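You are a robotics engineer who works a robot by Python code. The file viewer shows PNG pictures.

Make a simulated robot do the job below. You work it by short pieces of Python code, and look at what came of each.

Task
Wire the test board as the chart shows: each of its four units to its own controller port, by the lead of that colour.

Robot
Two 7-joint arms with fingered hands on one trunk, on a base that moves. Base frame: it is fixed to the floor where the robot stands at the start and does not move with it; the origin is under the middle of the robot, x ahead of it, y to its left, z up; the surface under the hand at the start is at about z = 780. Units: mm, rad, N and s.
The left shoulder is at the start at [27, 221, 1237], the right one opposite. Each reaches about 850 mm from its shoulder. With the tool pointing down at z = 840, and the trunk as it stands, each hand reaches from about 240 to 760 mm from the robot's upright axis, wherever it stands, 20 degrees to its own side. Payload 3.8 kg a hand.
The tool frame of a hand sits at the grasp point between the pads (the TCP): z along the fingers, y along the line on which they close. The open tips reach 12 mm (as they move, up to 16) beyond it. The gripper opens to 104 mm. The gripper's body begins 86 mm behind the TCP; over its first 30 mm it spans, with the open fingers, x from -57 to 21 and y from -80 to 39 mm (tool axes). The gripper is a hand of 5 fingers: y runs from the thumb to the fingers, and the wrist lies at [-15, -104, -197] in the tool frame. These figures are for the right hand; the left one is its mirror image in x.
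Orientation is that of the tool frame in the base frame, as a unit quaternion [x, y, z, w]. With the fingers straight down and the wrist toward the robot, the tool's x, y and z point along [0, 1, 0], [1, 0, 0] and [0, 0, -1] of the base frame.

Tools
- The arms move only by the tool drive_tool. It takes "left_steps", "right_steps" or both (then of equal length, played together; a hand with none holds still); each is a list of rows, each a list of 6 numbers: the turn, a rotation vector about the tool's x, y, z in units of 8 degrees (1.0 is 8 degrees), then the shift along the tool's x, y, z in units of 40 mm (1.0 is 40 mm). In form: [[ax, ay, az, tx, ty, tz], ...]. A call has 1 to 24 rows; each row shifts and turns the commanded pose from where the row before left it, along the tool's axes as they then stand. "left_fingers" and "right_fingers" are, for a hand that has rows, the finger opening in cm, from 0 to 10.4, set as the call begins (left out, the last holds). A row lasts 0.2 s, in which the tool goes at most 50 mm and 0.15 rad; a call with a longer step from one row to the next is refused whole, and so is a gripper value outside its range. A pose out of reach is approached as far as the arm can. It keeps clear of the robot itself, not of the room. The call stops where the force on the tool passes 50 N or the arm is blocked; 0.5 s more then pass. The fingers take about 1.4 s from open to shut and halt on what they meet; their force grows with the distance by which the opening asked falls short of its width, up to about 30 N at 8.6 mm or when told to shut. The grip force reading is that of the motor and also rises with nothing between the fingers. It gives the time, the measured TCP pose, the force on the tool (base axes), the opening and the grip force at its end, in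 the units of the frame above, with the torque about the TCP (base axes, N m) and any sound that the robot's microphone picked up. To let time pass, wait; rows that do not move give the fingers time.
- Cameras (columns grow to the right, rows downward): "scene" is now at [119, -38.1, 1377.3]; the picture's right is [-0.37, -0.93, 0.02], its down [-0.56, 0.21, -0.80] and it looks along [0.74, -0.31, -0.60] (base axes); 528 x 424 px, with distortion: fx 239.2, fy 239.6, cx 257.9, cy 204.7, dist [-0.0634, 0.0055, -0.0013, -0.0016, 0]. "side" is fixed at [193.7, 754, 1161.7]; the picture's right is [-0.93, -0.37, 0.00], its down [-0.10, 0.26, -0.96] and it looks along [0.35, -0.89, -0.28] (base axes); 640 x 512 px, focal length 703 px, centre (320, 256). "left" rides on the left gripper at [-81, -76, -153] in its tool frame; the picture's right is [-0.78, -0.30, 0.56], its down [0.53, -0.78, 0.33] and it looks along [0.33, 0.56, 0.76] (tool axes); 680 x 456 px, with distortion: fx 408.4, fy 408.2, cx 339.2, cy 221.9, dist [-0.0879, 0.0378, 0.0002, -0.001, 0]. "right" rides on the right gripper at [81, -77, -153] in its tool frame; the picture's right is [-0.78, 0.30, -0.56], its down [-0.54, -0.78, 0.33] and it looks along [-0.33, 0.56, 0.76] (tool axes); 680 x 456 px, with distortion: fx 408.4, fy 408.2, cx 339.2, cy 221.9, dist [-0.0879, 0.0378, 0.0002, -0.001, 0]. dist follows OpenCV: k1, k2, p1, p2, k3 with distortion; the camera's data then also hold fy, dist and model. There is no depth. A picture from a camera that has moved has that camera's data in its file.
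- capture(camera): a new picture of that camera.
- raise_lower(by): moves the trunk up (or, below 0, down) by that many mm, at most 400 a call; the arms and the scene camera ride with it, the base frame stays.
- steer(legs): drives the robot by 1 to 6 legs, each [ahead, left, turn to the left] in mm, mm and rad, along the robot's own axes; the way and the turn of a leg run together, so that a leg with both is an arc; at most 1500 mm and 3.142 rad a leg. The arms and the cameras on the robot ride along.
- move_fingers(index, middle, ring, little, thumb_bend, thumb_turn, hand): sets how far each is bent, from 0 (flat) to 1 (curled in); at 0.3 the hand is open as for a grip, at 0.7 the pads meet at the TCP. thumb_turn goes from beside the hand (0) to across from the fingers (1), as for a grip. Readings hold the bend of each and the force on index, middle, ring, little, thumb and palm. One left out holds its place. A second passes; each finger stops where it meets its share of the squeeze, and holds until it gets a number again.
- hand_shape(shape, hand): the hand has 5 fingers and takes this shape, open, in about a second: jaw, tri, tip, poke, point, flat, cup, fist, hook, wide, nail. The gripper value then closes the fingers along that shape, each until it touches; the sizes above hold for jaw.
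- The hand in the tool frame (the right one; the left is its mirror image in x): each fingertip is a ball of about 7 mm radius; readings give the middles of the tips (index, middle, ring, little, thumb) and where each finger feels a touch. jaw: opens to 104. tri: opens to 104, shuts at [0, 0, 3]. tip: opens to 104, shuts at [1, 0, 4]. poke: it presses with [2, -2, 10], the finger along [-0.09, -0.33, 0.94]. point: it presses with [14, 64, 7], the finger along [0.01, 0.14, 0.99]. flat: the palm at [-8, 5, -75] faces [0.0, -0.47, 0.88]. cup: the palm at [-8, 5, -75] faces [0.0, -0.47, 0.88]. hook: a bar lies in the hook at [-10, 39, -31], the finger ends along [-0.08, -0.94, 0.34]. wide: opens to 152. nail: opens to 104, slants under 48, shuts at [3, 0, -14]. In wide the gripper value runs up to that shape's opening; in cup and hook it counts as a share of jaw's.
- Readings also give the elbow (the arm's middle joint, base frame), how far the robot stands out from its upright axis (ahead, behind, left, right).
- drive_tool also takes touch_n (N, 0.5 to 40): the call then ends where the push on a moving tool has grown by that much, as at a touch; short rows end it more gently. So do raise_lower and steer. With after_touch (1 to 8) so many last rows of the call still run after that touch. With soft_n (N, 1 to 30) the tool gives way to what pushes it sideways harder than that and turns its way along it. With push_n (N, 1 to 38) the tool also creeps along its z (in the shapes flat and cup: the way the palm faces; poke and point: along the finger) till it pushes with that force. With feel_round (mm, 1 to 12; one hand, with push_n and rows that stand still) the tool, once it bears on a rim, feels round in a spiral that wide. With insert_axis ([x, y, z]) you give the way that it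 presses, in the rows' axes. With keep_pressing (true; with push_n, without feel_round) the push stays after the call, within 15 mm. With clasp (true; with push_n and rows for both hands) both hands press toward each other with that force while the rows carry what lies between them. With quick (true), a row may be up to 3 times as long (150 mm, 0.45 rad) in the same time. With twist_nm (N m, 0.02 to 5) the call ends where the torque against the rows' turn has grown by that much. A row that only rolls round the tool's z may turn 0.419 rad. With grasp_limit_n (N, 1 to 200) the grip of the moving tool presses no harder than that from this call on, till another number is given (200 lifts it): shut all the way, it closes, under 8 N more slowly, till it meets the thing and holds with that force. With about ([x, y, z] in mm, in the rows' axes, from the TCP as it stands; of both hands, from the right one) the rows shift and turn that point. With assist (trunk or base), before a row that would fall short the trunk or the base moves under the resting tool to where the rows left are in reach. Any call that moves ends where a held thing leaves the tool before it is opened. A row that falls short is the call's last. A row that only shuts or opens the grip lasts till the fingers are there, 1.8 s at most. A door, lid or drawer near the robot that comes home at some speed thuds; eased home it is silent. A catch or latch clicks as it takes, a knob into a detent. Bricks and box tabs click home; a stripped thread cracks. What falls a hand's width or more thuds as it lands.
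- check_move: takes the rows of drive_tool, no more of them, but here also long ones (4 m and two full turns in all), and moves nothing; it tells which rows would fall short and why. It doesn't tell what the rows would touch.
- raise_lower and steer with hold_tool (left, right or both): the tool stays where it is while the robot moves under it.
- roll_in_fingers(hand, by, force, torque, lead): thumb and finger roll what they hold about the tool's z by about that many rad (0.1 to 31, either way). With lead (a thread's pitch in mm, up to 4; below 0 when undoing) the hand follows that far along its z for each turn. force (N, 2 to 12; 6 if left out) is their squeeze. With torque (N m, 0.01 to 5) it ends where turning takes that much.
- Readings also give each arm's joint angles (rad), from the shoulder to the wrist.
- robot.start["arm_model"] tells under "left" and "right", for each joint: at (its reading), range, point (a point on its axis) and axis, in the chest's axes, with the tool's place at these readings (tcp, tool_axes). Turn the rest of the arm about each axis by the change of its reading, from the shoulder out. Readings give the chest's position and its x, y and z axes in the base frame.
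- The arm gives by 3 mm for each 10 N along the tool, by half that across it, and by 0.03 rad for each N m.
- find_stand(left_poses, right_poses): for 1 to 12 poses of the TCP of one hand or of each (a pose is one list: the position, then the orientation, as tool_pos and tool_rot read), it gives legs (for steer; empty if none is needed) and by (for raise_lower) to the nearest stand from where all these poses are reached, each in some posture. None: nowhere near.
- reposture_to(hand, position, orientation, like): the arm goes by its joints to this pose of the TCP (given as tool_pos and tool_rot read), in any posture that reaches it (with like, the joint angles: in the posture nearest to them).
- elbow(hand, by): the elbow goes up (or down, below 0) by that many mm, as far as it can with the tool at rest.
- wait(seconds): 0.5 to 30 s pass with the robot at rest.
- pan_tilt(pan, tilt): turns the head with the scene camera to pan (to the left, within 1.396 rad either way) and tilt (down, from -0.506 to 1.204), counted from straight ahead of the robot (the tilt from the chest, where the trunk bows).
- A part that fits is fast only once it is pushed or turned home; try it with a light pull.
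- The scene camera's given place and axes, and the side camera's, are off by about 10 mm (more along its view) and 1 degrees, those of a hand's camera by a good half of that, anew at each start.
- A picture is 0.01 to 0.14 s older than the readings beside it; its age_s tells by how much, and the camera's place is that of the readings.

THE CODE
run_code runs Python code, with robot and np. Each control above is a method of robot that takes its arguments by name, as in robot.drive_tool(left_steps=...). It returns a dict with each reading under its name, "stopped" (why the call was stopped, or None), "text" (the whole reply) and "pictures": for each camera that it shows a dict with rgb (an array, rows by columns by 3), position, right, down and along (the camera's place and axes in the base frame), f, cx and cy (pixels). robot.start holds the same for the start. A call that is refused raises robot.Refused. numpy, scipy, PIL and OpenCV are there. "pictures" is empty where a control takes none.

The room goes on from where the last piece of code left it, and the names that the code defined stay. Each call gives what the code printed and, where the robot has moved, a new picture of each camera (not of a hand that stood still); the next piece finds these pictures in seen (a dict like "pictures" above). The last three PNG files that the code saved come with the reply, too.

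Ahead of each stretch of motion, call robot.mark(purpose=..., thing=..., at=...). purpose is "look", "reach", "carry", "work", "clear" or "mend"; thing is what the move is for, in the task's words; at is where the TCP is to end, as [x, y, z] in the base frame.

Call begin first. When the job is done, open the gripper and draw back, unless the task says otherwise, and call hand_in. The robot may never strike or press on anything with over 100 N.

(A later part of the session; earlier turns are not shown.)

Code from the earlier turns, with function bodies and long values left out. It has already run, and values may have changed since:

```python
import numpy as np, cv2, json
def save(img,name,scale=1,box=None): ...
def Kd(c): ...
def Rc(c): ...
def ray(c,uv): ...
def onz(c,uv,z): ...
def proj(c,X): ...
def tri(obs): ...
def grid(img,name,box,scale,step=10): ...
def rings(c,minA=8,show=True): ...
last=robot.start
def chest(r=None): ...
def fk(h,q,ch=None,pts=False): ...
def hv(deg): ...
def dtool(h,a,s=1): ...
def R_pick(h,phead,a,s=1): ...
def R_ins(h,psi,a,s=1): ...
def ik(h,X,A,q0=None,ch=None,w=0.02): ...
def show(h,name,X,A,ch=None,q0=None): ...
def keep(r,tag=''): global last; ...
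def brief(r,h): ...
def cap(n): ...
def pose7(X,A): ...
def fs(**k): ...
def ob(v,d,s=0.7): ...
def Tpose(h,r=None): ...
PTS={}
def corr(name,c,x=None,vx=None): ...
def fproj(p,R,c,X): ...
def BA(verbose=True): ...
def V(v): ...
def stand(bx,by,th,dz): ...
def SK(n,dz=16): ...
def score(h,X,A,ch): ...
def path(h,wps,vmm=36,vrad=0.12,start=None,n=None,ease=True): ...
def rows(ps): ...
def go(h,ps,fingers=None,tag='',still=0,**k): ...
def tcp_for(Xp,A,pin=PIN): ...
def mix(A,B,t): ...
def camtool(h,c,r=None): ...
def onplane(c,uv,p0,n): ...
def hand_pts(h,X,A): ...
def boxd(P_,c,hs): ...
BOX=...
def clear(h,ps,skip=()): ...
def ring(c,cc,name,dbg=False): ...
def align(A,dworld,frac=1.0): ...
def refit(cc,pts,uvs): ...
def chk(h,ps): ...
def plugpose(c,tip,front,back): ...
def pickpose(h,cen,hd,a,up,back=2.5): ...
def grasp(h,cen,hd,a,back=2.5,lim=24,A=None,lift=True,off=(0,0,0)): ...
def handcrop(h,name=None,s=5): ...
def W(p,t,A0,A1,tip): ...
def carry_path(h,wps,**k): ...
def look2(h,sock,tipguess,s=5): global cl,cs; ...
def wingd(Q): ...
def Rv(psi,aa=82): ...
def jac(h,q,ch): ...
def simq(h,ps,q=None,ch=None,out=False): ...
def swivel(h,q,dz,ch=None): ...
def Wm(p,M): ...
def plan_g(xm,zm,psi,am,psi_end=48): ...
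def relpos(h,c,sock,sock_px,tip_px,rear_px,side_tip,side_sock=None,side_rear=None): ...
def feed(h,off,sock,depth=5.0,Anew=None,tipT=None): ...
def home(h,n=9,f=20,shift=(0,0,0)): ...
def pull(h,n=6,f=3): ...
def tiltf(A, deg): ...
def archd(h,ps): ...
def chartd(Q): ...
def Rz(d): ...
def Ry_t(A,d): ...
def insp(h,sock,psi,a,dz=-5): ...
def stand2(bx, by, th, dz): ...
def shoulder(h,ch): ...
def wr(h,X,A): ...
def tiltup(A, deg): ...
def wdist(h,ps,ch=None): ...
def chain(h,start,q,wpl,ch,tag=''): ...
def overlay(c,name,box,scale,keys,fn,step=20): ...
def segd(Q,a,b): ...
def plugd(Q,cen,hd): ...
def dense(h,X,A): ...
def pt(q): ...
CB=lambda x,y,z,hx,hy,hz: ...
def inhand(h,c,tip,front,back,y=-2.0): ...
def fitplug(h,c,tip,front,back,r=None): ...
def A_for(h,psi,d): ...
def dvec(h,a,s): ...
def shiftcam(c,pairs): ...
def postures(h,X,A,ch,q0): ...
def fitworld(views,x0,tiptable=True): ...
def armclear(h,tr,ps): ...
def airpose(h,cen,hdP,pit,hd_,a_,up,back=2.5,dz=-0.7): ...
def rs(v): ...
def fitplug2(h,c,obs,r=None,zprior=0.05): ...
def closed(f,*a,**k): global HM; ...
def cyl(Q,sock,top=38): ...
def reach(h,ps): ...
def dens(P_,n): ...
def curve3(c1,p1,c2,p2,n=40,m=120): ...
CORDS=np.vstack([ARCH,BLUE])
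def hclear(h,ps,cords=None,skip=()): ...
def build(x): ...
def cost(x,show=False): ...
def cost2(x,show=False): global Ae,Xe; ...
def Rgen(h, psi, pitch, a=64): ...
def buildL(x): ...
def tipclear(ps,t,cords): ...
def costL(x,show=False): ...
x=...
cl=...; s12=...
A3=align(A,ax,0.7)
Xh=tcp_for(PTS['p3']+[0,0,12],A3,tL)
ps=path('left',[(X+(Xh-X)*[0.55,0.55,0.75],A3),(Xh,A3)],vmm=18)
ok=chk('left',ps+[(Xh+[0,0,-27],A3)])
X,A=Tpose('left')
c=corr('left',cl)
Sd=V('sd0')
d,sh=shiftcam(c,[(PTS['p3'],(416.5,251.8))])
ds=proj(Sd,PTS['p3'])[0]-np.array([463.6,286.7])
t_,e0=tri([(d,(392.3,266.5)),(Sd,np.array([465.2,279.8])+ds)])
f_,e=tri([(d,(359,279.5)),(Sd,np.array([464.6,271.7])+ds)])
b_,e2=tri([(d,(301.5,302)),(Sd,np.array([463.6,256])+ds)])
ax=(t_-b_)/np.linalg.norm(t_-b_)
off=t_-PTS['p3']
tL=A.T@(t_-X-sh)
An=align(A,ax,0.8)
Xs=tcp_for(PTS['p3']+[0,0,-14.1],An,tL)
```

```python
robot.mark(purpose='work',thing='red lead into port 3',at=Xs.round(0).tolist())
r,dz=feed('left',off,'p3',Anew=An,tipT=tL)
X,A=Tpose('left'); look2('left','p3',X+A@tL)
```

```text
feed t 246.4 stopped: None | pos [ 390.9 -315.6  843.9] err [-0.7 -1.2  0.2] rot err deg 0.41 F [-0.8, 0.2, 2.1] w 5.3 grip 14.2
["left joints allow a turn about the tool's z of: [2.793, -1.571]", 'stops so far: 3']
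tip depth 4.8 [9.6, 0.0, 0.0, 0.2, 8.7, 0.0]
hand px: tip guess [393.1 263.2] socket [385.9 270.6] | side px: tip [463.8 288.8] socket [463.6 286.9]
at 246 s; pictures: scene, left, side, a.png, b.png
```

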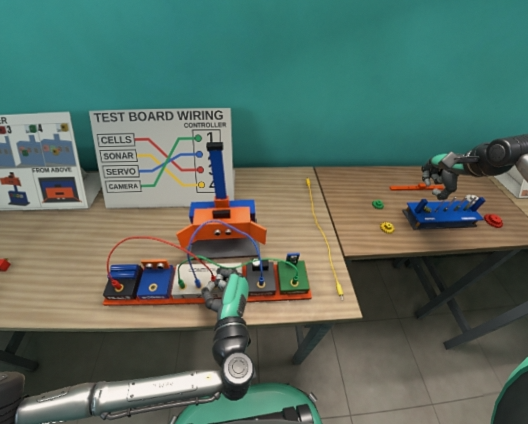

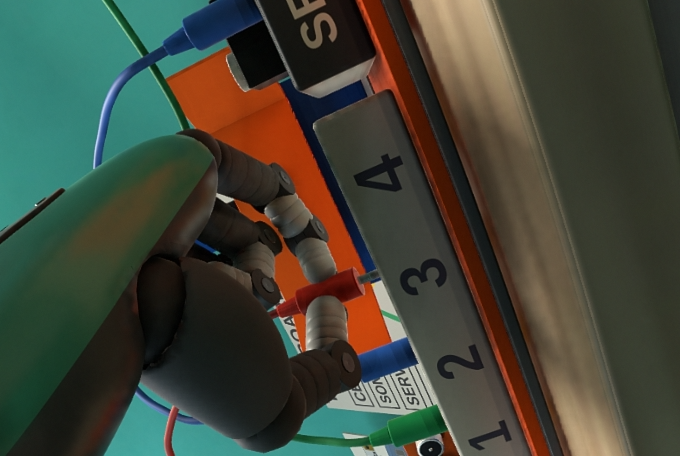

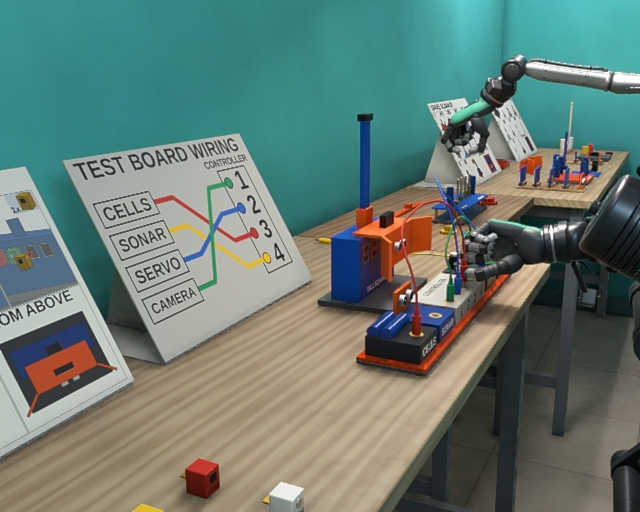

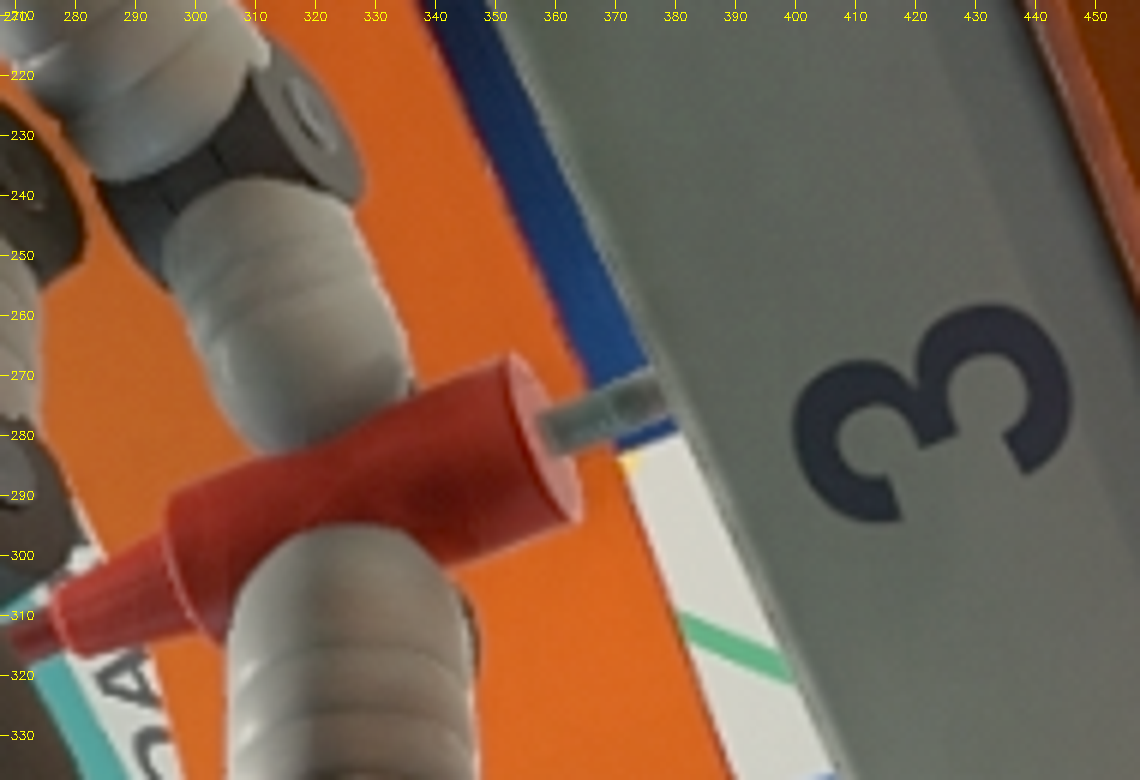

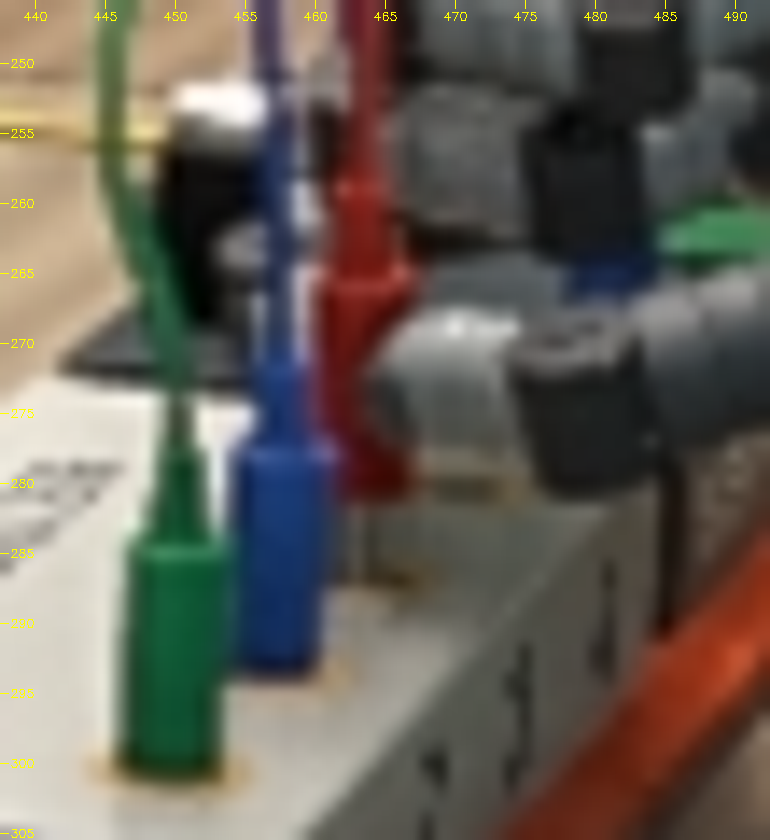

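```python
r=home('left',n=10,f=20)
print(r.get('left_touch'))
X,A=Tpose('left'); look2('left','p3',X+A@tL)
if 'snap' in r['text']:
    r=pull('left',n=6,f=2.5)
    cs=cap('side'); grid(cs['rgb'],'c.png',(430,245,495,310),14,5)
```

```text
home t 248.7 None F [-1.9, 3.0, 17.8] [21.0, 0.0, 0.0, 0.1, 22.7, 0.0] moved [ -1.    0.4 -15.4] ['heard: snap']
[[-0.5, 3.8, -10.0], None, None, None, [-0.6, -7.7, -11.5]]
hand px: tip guess [394.7 265.4] socket [350.8 285.3] | side px: tip [463.9 298.1] socket [463.6 286.9]
pull t 250.0 None F [-3.7, 0.8, -2.7] [21.9, 0.0, 0.0, 0.0, 23.1, 0.0] moved [1.3 0.7 6. ] []
at 250 s; pictures: scene, left, side, a.png, b.png, c.png
```

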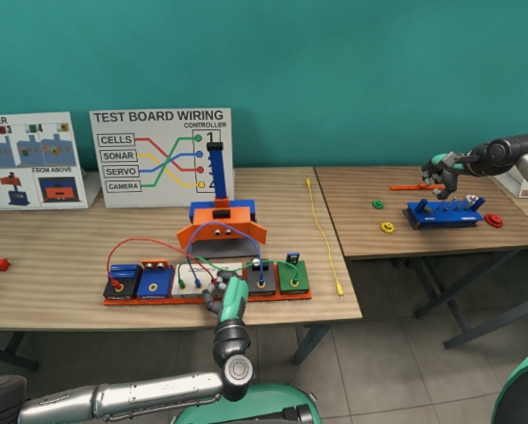

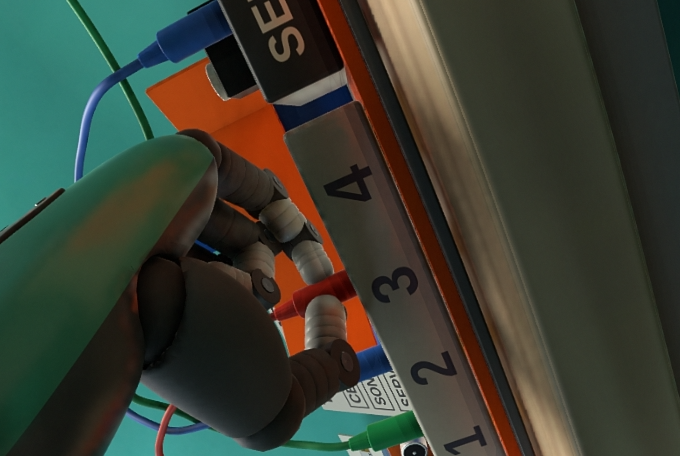

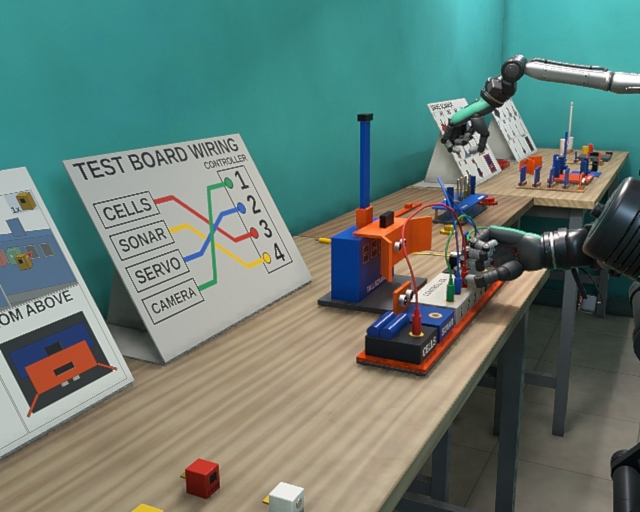

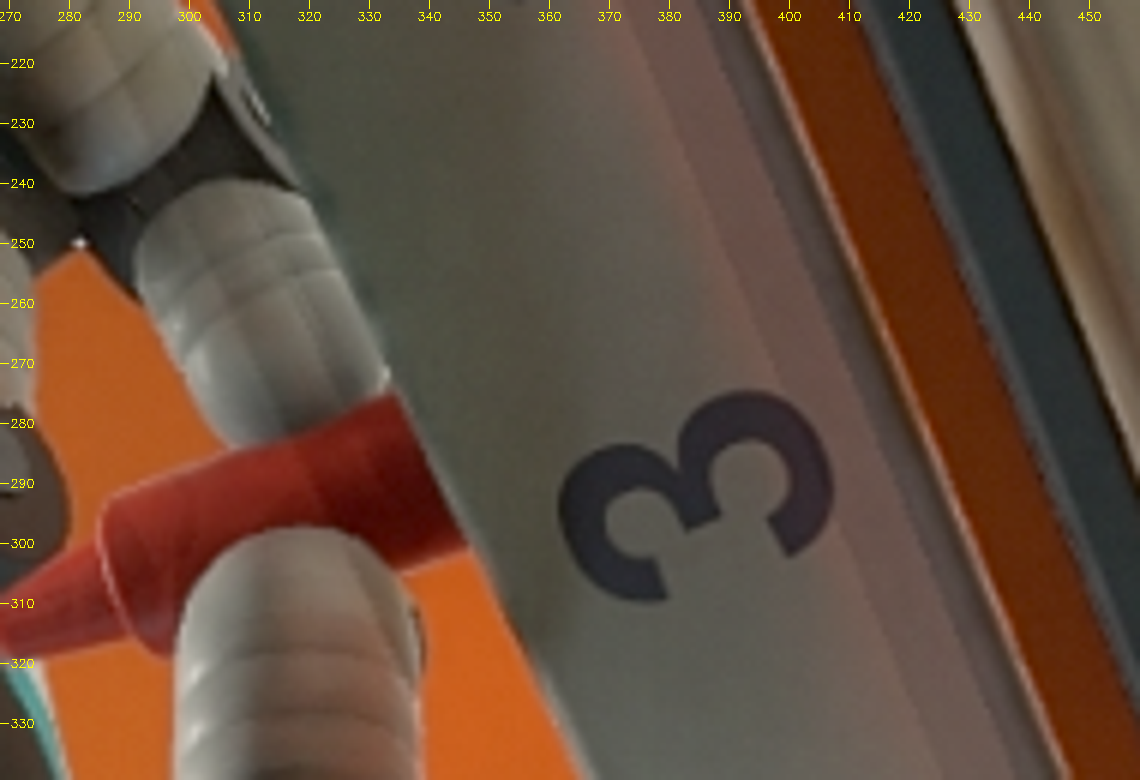

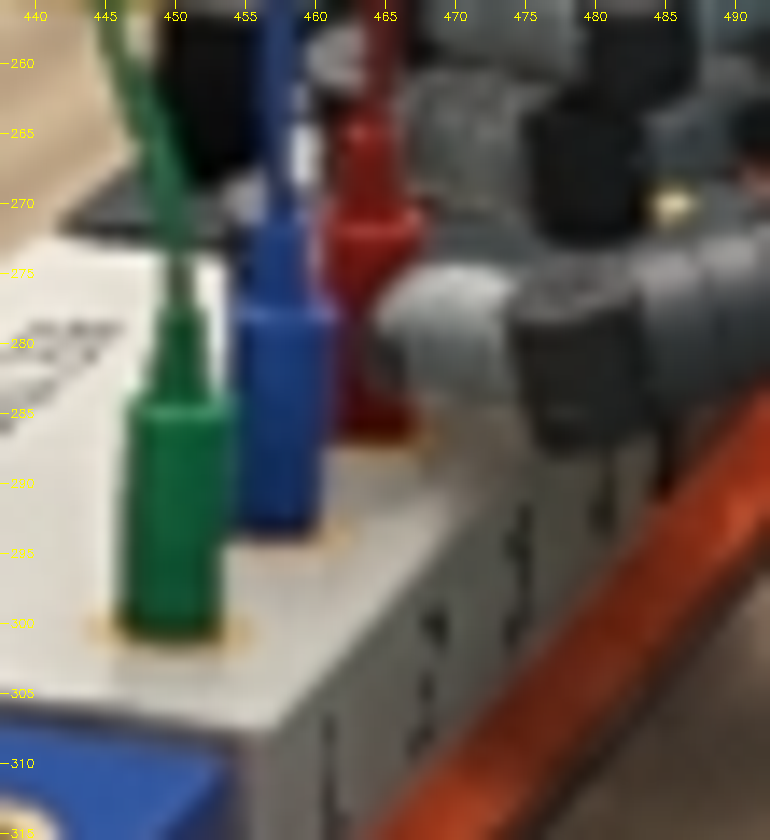

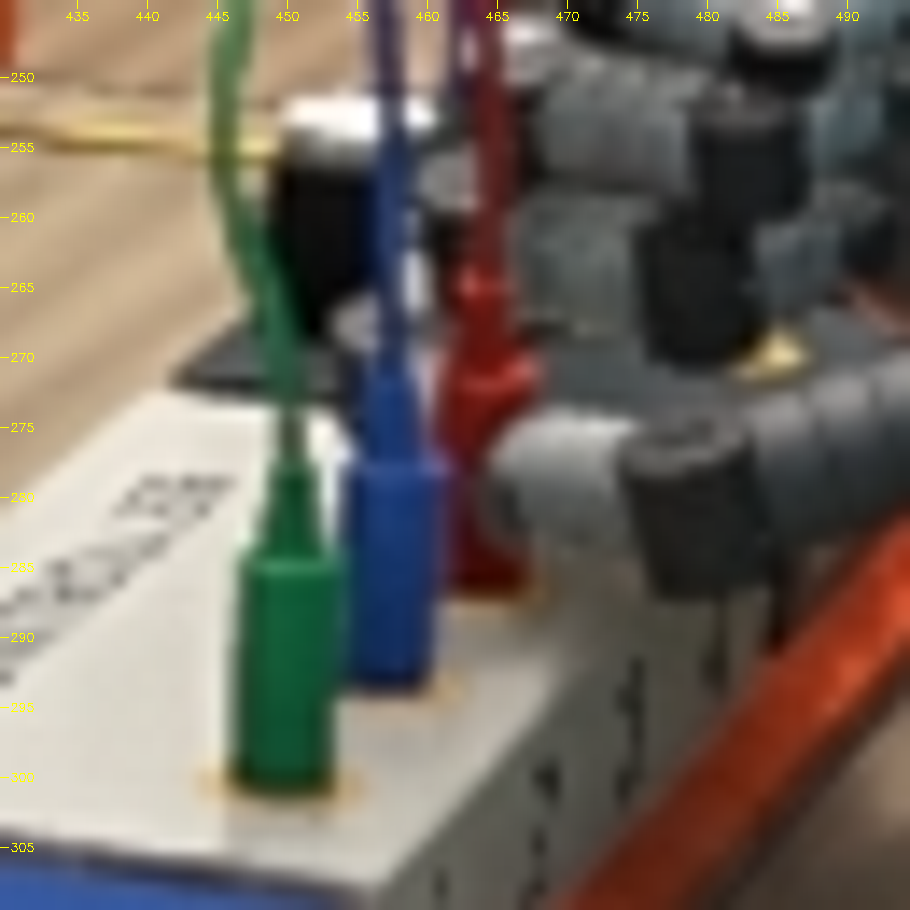

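```python
BOX['redP3']=(PTS['p3']+[0,0,19],np.array([6,6,19.]))
for a_ in (72,82):
  for psi in (-60,-66,-72,-78):
    t_=np.array([-3-27.5*np.sin(np.radians(a_)),-2,-12.5+27.5*np.cos(np.radians(a_))])
    A2=A_for('left',psi,dvec('left',a_,0)); Xs=tcp_for(PTS['p4']+[0,0,-14.1],A2,t_)
    Qc,rc=closed(dense,'left',Xs,A2); Qo,ro=dense('left',Xs,A2)
    print(a_,psi,'P3 closed %.1f open %.1f'%((cyl(Qc,'p3')-rc).min(),(cyl(Qo,'p3')-ro).min()),'servo closed %.1f open %.1f'%((cyl(Qc,'servo')-rc).min(),(cyl(Qo,'servo')-ro).min()),'wrist',wr('left',Xs,A2).round(0))
S12=corr('scene',cap('scene')); yN,hyN=plugpose(corr('scene',s12),(341.5,299),(340.6,294),(338.3,284))
X,A=Tpose('left'); zb=-A[:,2].copy(); zb[2]=0; zb/=np.linalg.norm(zb)
YP=pickpose('left',yN,hyN+12,78,26)
w1=(X+zb*30+[0,0,9],A)
wps=[(X+zb*70+[-5,-15,26],mix(A,YP[1],0.06)),(np.array([312,-470,880.]),mix(A,YP[1],0.35)),(np.array([318,-575,880.]),mix(A,YP[1],0.78)),(YP[0]+[-3,3,35],YP[1]),YP]
pl=[(X,A)]*3+[(X+zb*11+[0,0,4],A)]+path('left',wps,start=w1,vmm=34,vrad=0.125)
print(len(pl)-1); chk('left',pl); tl=simq('left',pl,out=True); print(hclear('left',pl[5:-3]),wdist('left',pl),min(wr('left',*p)[0] for p in pl)); clear('left',pl[5:]); armclear('left',tl,pl)
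```

```text
72 -60 P3 closed 13.6 open 12.8 servo closed -2.7 open -6.2 wrist [ 181. -357.  907.]
72 -66 P3 closed 10.9 open 9.6 servo closed 1.5 open -0.9 wrist [ 182. -336.  907.]
72 -72 P3 closed 7.4 open 6.3 servo closed 5.8 open 0.1 wrist [ 186. -315.  907.]
72 -78 P3 closed 3.9 open 2.9 servo closed 7.4 open 3.0 wrist [ 191. -296.  907.]
82 -60 P3 closed 13.9 open 13.0 servo closed -2.8 open -6.2 wrist [ 172. -362.  876.]
82 -66 P3 closed 11.2 open 10.0 servo closed 1.6 open -0.6 wrist [ 173. -340.  876.]
82 -72 P3 closed 7.9 open 6.6 servo closed 5.7 open 0.0 wrist [ 176. -319.  876.]
82 -78 P3 closed 4.4 open 3.3 servo closed 7.4 open 3.2 wrist [ 181. -298.  876.]
tip [ 319.5 -622.5  786.5] front [ 332.  -624.8  786.5] back [ 358.2 -628.5  786.5] centre [ 345.6 -626.7  786.5] heading 171.1
21
21 rows: every row is in reach
end q [0.67, -0.4, -0.86, 0.81, 0.8, -1.11, -0.7] elbow [ 190. -267. 1038.] max err 9 max j2 0.41 min margin 0.00
(np.float64(17.300661488736363), np.float64(9.734908870745816)) (399, 594) 128.06259911495508
{'board': (24, 0, 0), 'blS': (10, 0, 2)}
arm {}
at 250 s; pictures: scene, side
```

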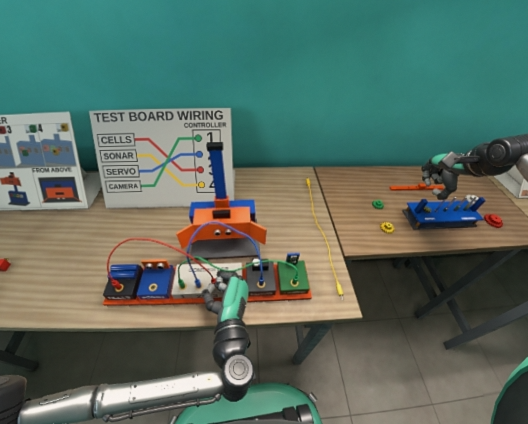

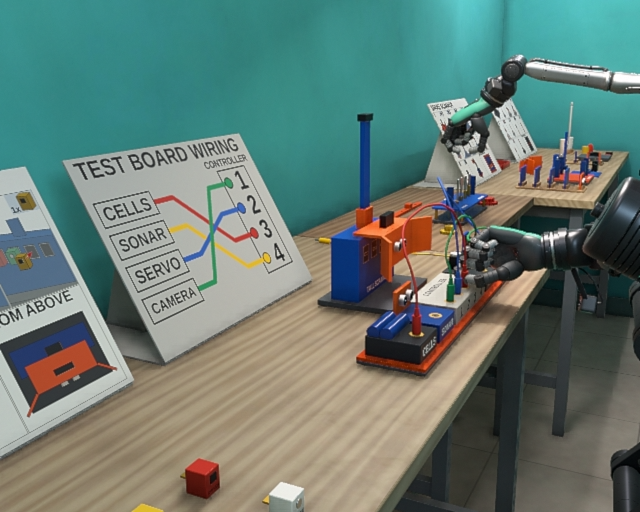

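```python
YP=pickpose('left',yN,hyN+18,78,26)
w1=(X+zb*14+[-17,-4,10],A)
wps=[(X+[-66,-45,28],mix(A,YP[1],0.06)),(np.array([312,-470,882.]),mix(A,YP[1],0.35)),(np.array([320,-575,880.]),mix(A,YP[1],0.78)),(YP[0]+[-3,3,35],YP[1]),YP]
pl=[(X,A)]*3+[(X+zb*11+[0,0,4],A)]+path('left',wps,start=w1,vmm=34,vrad=0.125)
ok=chk('left',pl); tl=simq('left',pl,out=True); clear('left',pl[4:])
if ok and len(pl)<=25:
    robot.mark(purpose='reach',thing='yellow lead',at=YP[0].round(0).tolist())
    r=go('left',pl,2.4,'to yellow'); print(r['left_joint angles'],r['left_elbow'])
    cl=cap('left'); grid(np.clip((cl['rgb']/255.)**0.8*255,0,255),'a.png',(260,220,440,380),6)
    cs=cap('side'); grid(cs['rgb'],'c.png',(390,170,530,350),6,10)
```

```text
20 rows: every row is in reach
end q [0.61, -0.38, -0.87, 0.91, 0.71, -1.09, -0.57] elbow [ 179. -262. 1027.] max err 0 max j2 0.41 min margin 0.02
{'board': (19, 0, 0), 'servobox': (24, 0, 2), 'blS': (22, 1, 2), 'redP3': (18, 0, 0)}
to yellow t 255.9 stopped: None | pos [ 347.8 -628.1  799.3] err [ 0.6 -0.7  0.1] rot err deg 0.38 F [0.2, 0.5, -0.1] w 23.9 grip 0.1
["left joints allow a turn about the tool's z of: [0.175, -0.873]", 'stops so far: 3']
[0.871, -0.248, -1.332, 0.918, 1.182, -0.883, -0.389] [231.7, -232.4, 1055.0]
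at 256 s; pictures: scene, left, side, a.png, c.png
```

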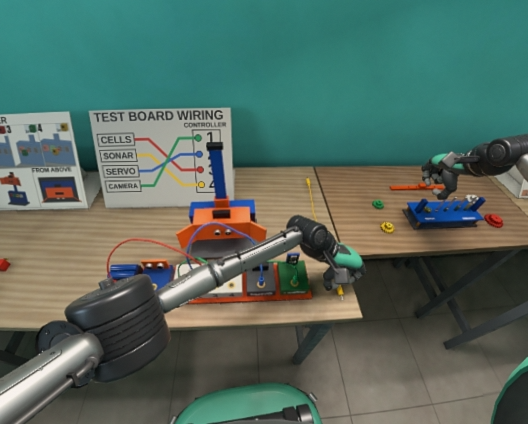

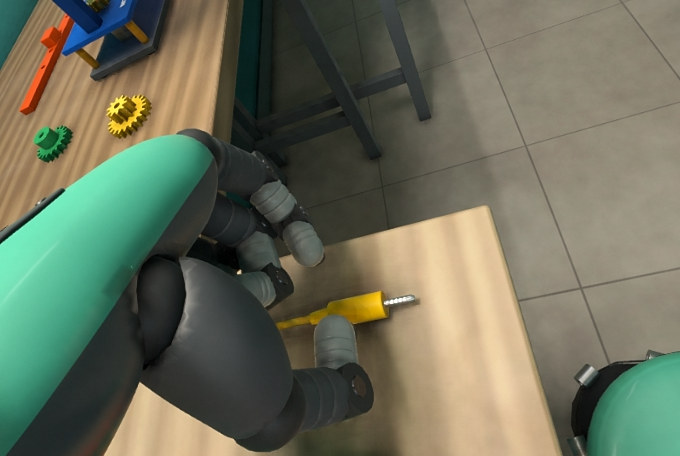

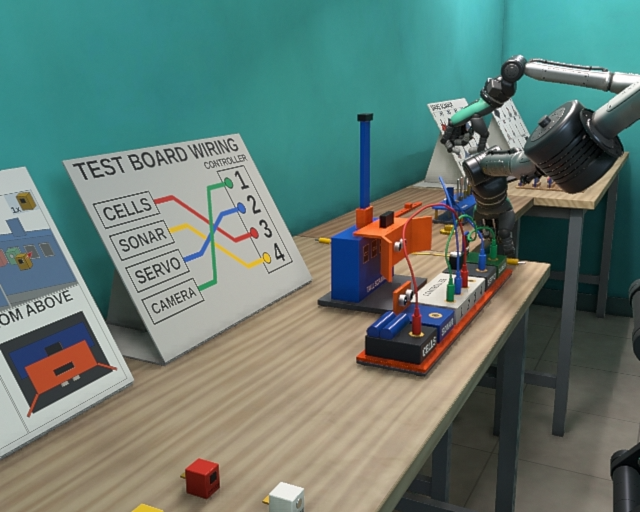

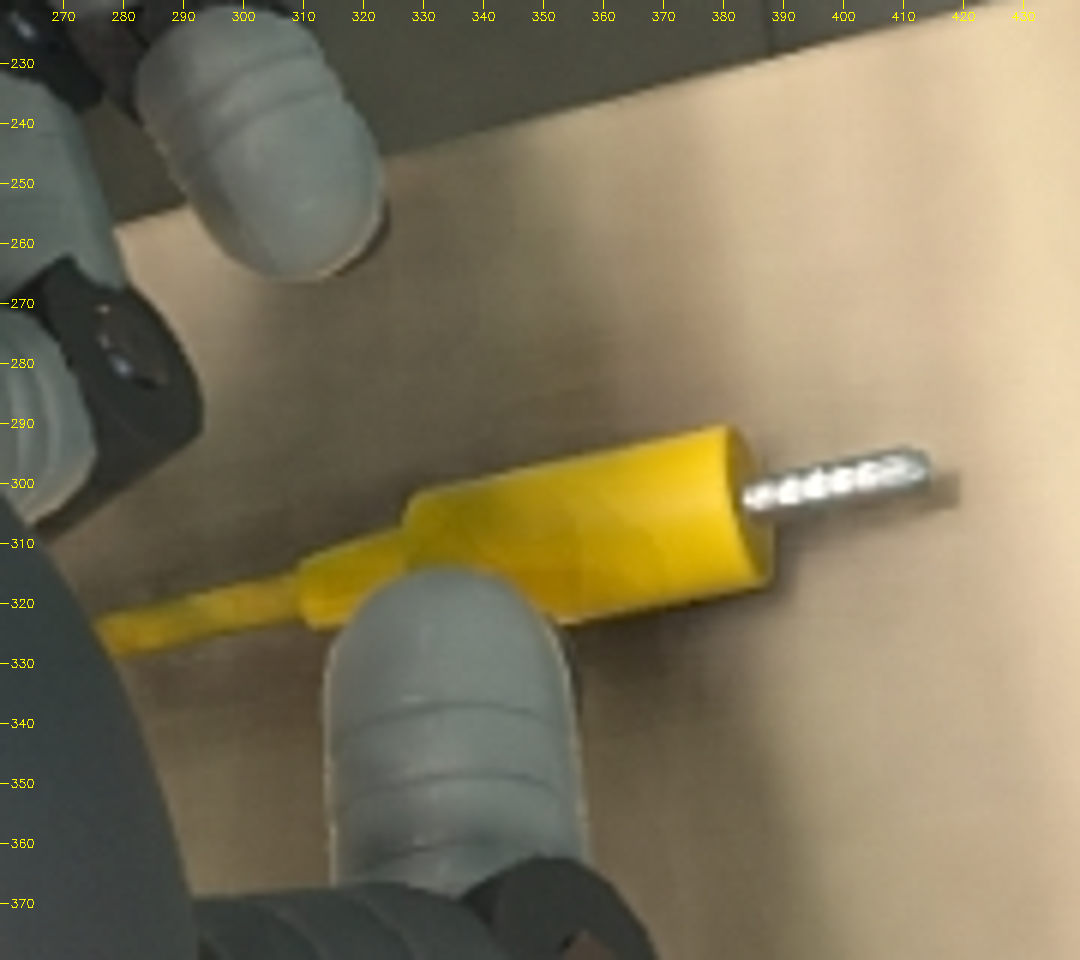

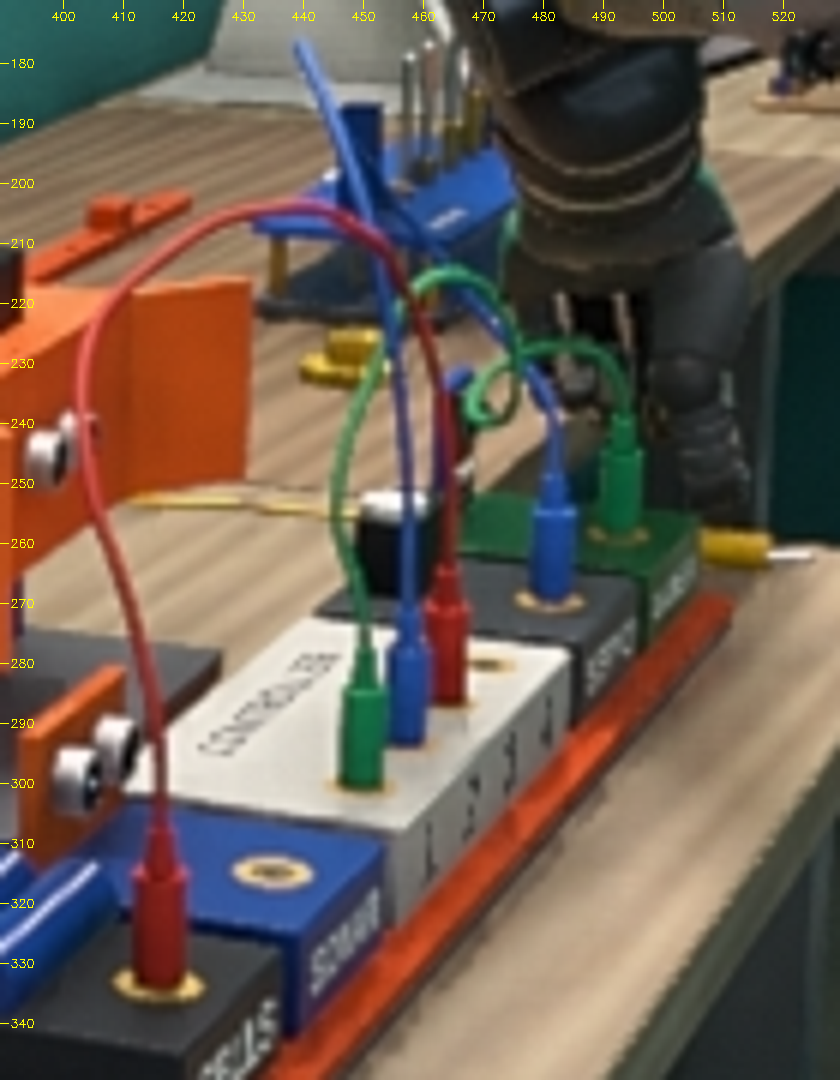

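```python
c=corr('left',cl)
yN,hyN=plugpose(c,(414.5,297),(384.5,303.3),(330,314.5))
hg=hyN+13
pk=pickpose('left',yN,hg,77,0); p=path('left',[pk],n=3); t=simq('left',p,out=True); armclear('left',t,p); print(hclear('left',p,skip=('table',)))
if chk('left',p):
    r=grasp('left',yN,hg,77,back=2.5,lim=22)
    cl=handcrop('left','a.png',6)
```

```text
tip [ 316.2 -622.9  786.5] front [ 329.9 -624.   786.5] back [ 356.3 -626.2  786.5] centre [ 343.3 -625.1  786.5] heading 175.2
end q [0.84, -0.29, -1.32, 0.79, 1.23, -0.85, -0.51] elbow [ 223. -244. 1054.] max err 0 max j2 -0.26 min margin 0.11
arm {'green': 36}
(np.float64(25.18504030199726), np.float64(19.145646635629276))
3 rows: every row is in reach
down t 257.0 stopped: None | pos [ 344.6 -626.6  776.3] err [ 0.  -0.7  1.1] rot err deg 0.22 F [-0.1, -0.5, 0.0] w 23.9 grip 0.1
["left joints allow a turn about the tool's z of: [0.0, -0.873]", 'stops so far: 3']
press F [0.0, 1.6, 3.4] [0.1, 0.0, 0.0, 0.1, 3.0, 0.0] tips [array([ 346.9, -642.6,  788.7]), array([ 341.8, -604.6,  789.3])] [None, None, None, None, [1.3, -21.9, -7.8]]
shut None w 6.8 [13.3, 0.1, 0.1, 0.1, 15.2, 0.0] [-0.7, 0.3, 1.9] [-8.1, 8.5, -15.1] [-3.7, -13.2, -15.9] [[-7.4, 4.3, -13.4], None, None, None, [-4.8, -8.5, -13.7]]
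at 260 s; pictures: scene, left, side, a.png
```

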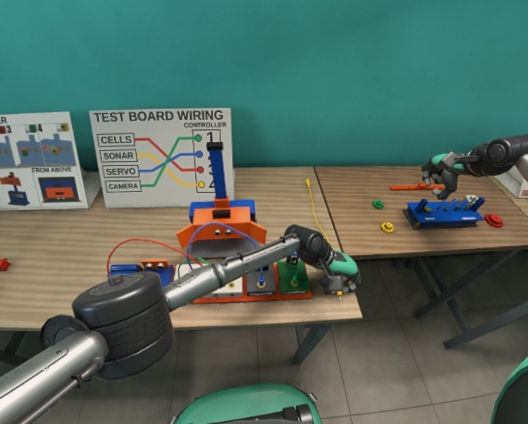

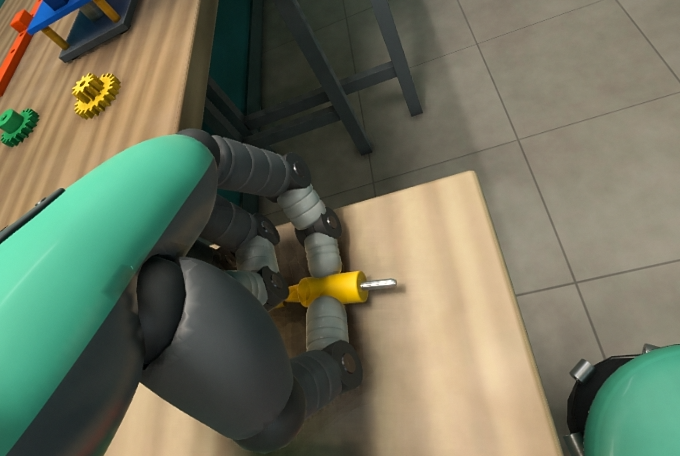

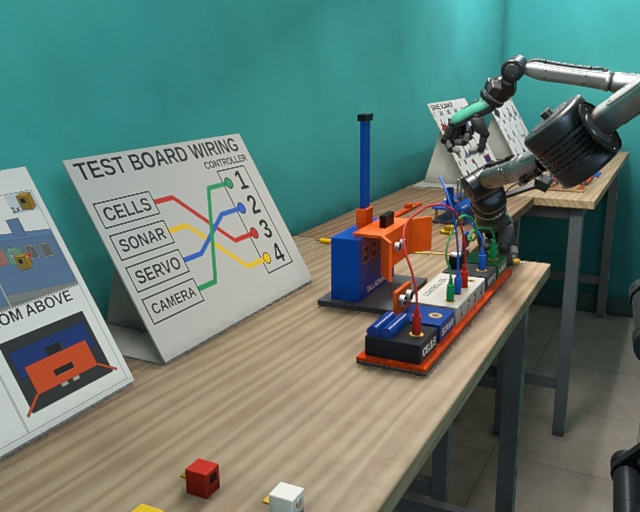

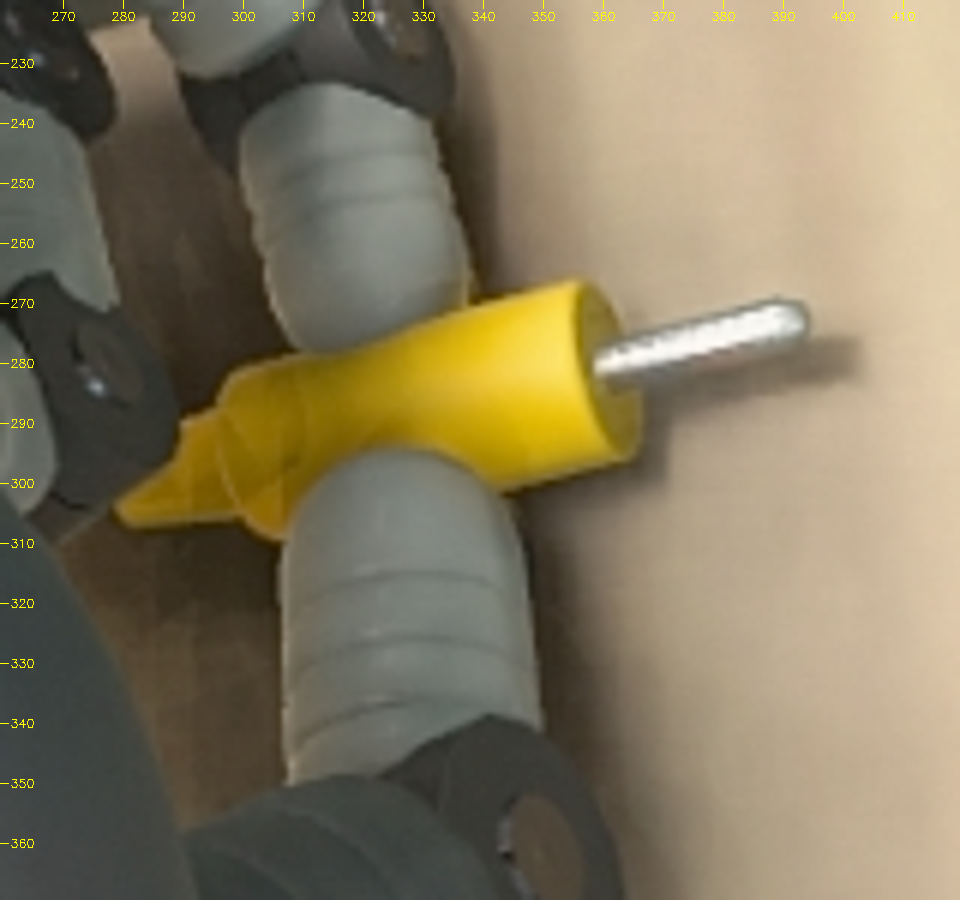

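```python
X,A=Tpose('left'); A4=A_for('left',-75,dvec('left',78,-3))
ps=carry_path('left',[(X+[-8,0,70],mix(A,A4,0.08)),(np.array([318,-590,945.]),mix(A,A4,0.55)),(np.array([325,-490,945.]),mix(A,A4,0.92))],vmm=32,vrad=0.125)
ok=chk('left',ps); t=simq('left',ps,out=True); print(closed(hclear,'left',ps[3:]),tipclear(ps[3:],np.array([-31,-4,-8.]),CORDS)); armclear('left',t,ps)
if ok:
    robot.mark(purpose='carry',thing='yellow lead to port 4',at=[325,-490,945])
    r=go('left',ps,None,'lift yellow'); print(r['left_finger forces'],r['left_fingertips'],r.get('left_touch'),r['left_joint angles'])
    cl=handcrop('left','a.png',6)
    s13=cap('scene'); grid(s13['rgb'],'b.png',(180,170,400,330),5,20)
    cs=cap('side'); grid(cs['rgb'],'c.png',(410,150,560,310),6,10)
```

```text
16 rows: every row is in reach
end q [1.36, -0.1, -2.16, 2.01, -0.18, -1.74, 0.66] elbow [ 300. -186. 1149.] max err 0 max j2 -0.10 min margin 0.14
(np.float64(50.93761024203886), np.float64(31.183989259511804)) 31.23865184294948
arm {}
lift yellow t 263.1 stopped: None | pos [ 321.  -534.4  946.1] err [ -4.  -44.4   1.1] rot err deg 12.07 F [0.0, -0.6, -0.6] w 5.8 grip 10.2
["left hand out of reach, approached as far as the arm can: row 14 (row 14: the arm would meet the robot's body; short by 6.0 mm and 0.035 rad)", "left joints allow a turn about the tool's z of: [1.745, -1.222]", 'stops so far: 3']
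[15.5, 0.0, 0.0, 0.0, 15.4, 0.0] [[-3.8, 7.9, -14.4], [7.5, -2.2, -58.9], [25.2, -5.6, -66.3], [37.1, -6.2, -69.8], [-4.5, -12.1, -17.4]] [[-2.7, 3.5, -13.0], None, None, None, [-4.1, -7.0, -14.9]] [0.944, 0.005, -1.777, 1.946, -0.293, -1.539, 0.272]
at 264 s; pictures: scene, left, side, a.png, b.png, c.png
```

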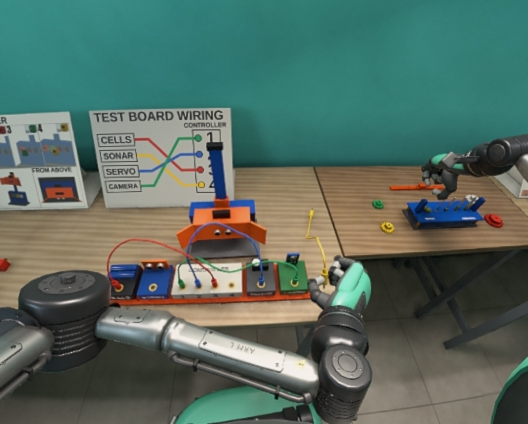

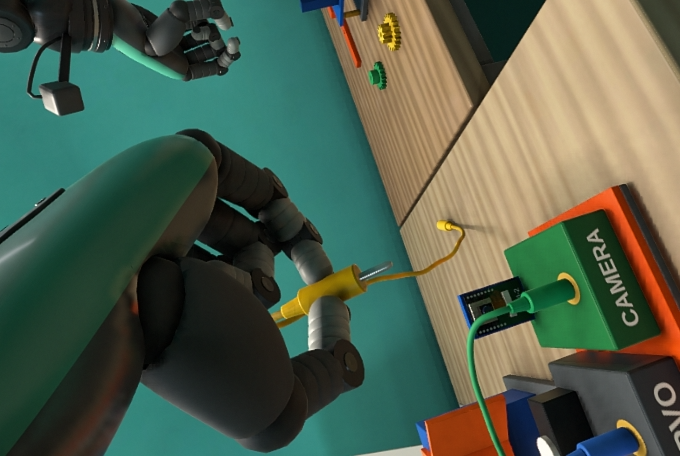

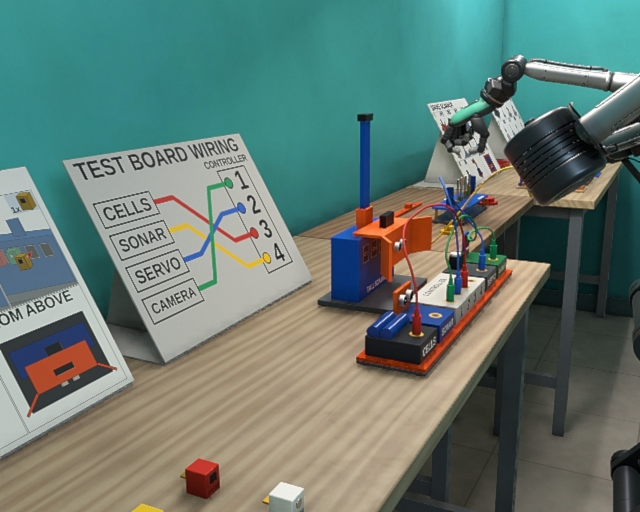

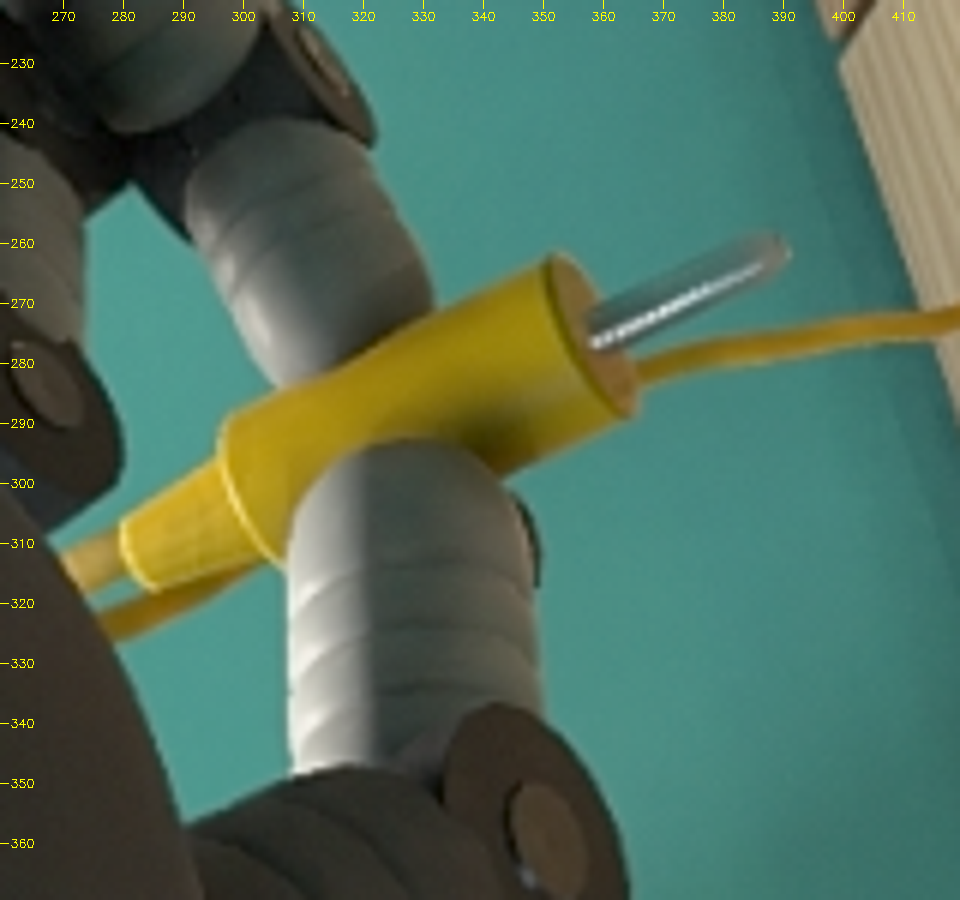

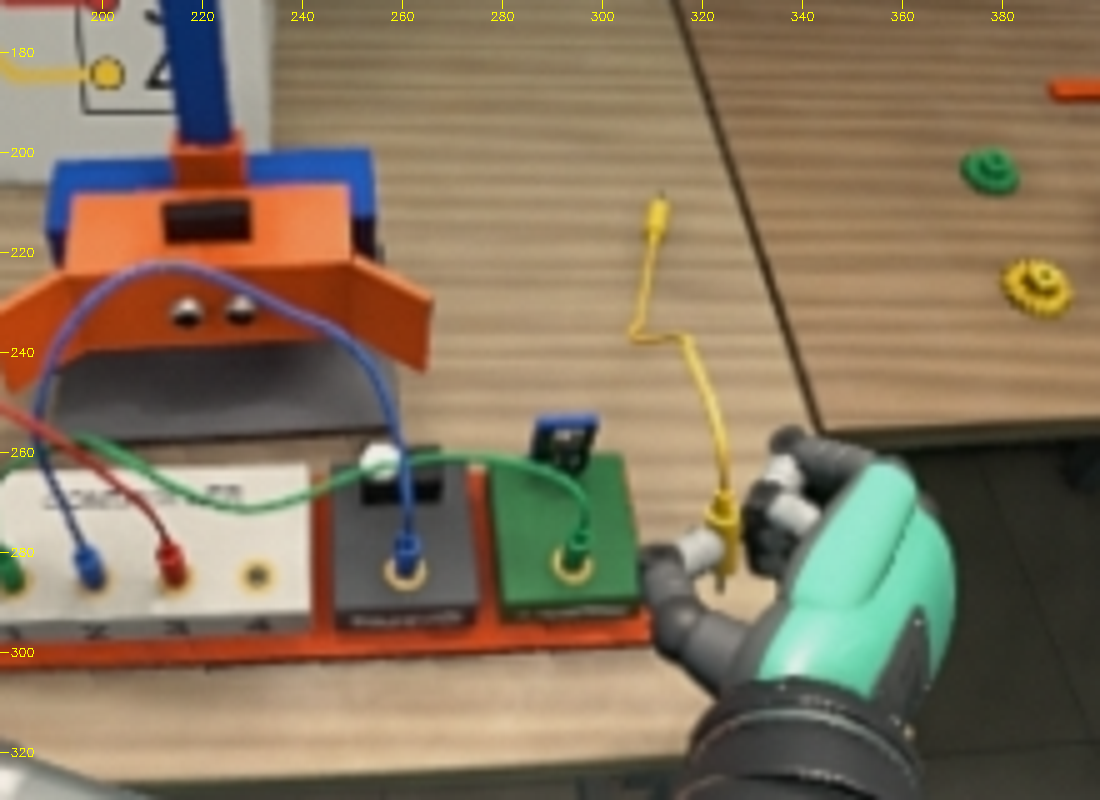

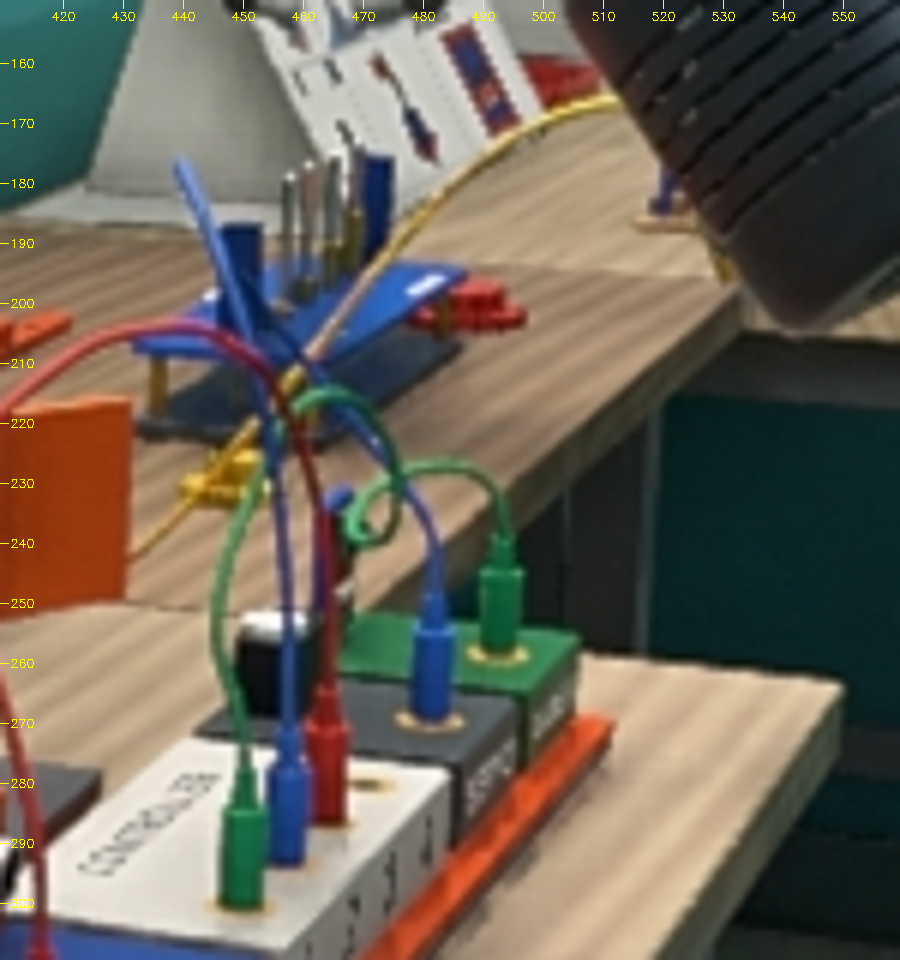

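```python
tL,dL=fitplug2('left',cl,[(0,(391,260.5)),(14.1,(357.5,275)),(39.5,(301.5,301)),(50.1,(282.5,312))],zprior=0.5)
X,A=Tpose('left'); print('wrist',wr('left',X,A),last['left_elbow'])
tL=np.array([-31,-2,-7.]); A4=A_for('left',-75,dvec('left',78,-1.5)); Xh=tcp_for(PTS['p4']+[0,0,12],A4,tL)
Xf=Xh+[-42,-12,12]
ps=path('left',[(np.array([338,-480,912.]),mix(A,A4,0.45)),(np.array([338,-415,886.]),mix(A,A4,0.85)),(Xf,A4)],vmm=26,vrad=0.1)
ok=chk('left',ps); t=simq('left',ps,out=True); print(closed(hclear,'left',ps),tipclear(ps,tL,CORDS),[wr('left',*p).round(0).tolist() for p in ps[::2]]); armclear('left',t,ps)
chk('left',ps+[(Xh,A4),(Xh+[0,0,-27],A4)])
```

```text
tip [-31.8  -3.5  -8.2] a 80.5 skew -2.4 axis at pinch [ 0.5 -0.2  3. ] from tip 28.6 res [-0.8 -0.4  0.4  0.4  1.5  0.2 -1.2 -0.6 -0.5  0.5]
wrist [ 139.  -470.2 1058.3] [250.4, -160.1, 1052.4]
9 rows: every row is in reach
end q [1.0, 0.42, -2.16, 2.01, -0.81, -1.52, 0.51] elbow [ 241.  -36. 1065.] max err 0 max j2 0.42 min margin 0.40
(np.float64(35.59881973421791), np.float64(32.21539753702892)) 26.358760391577718 [[139.0, -470.0, 1058.0], [143.0, -445.0, 1026.0], [138.0, -408.0, 987.0], [132.0, -368.0, 954.0], [137.0, -326.0, 930.0]]
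arm {}
11 rows: every row is in reach
at 264 s; pictures: scene, side
```

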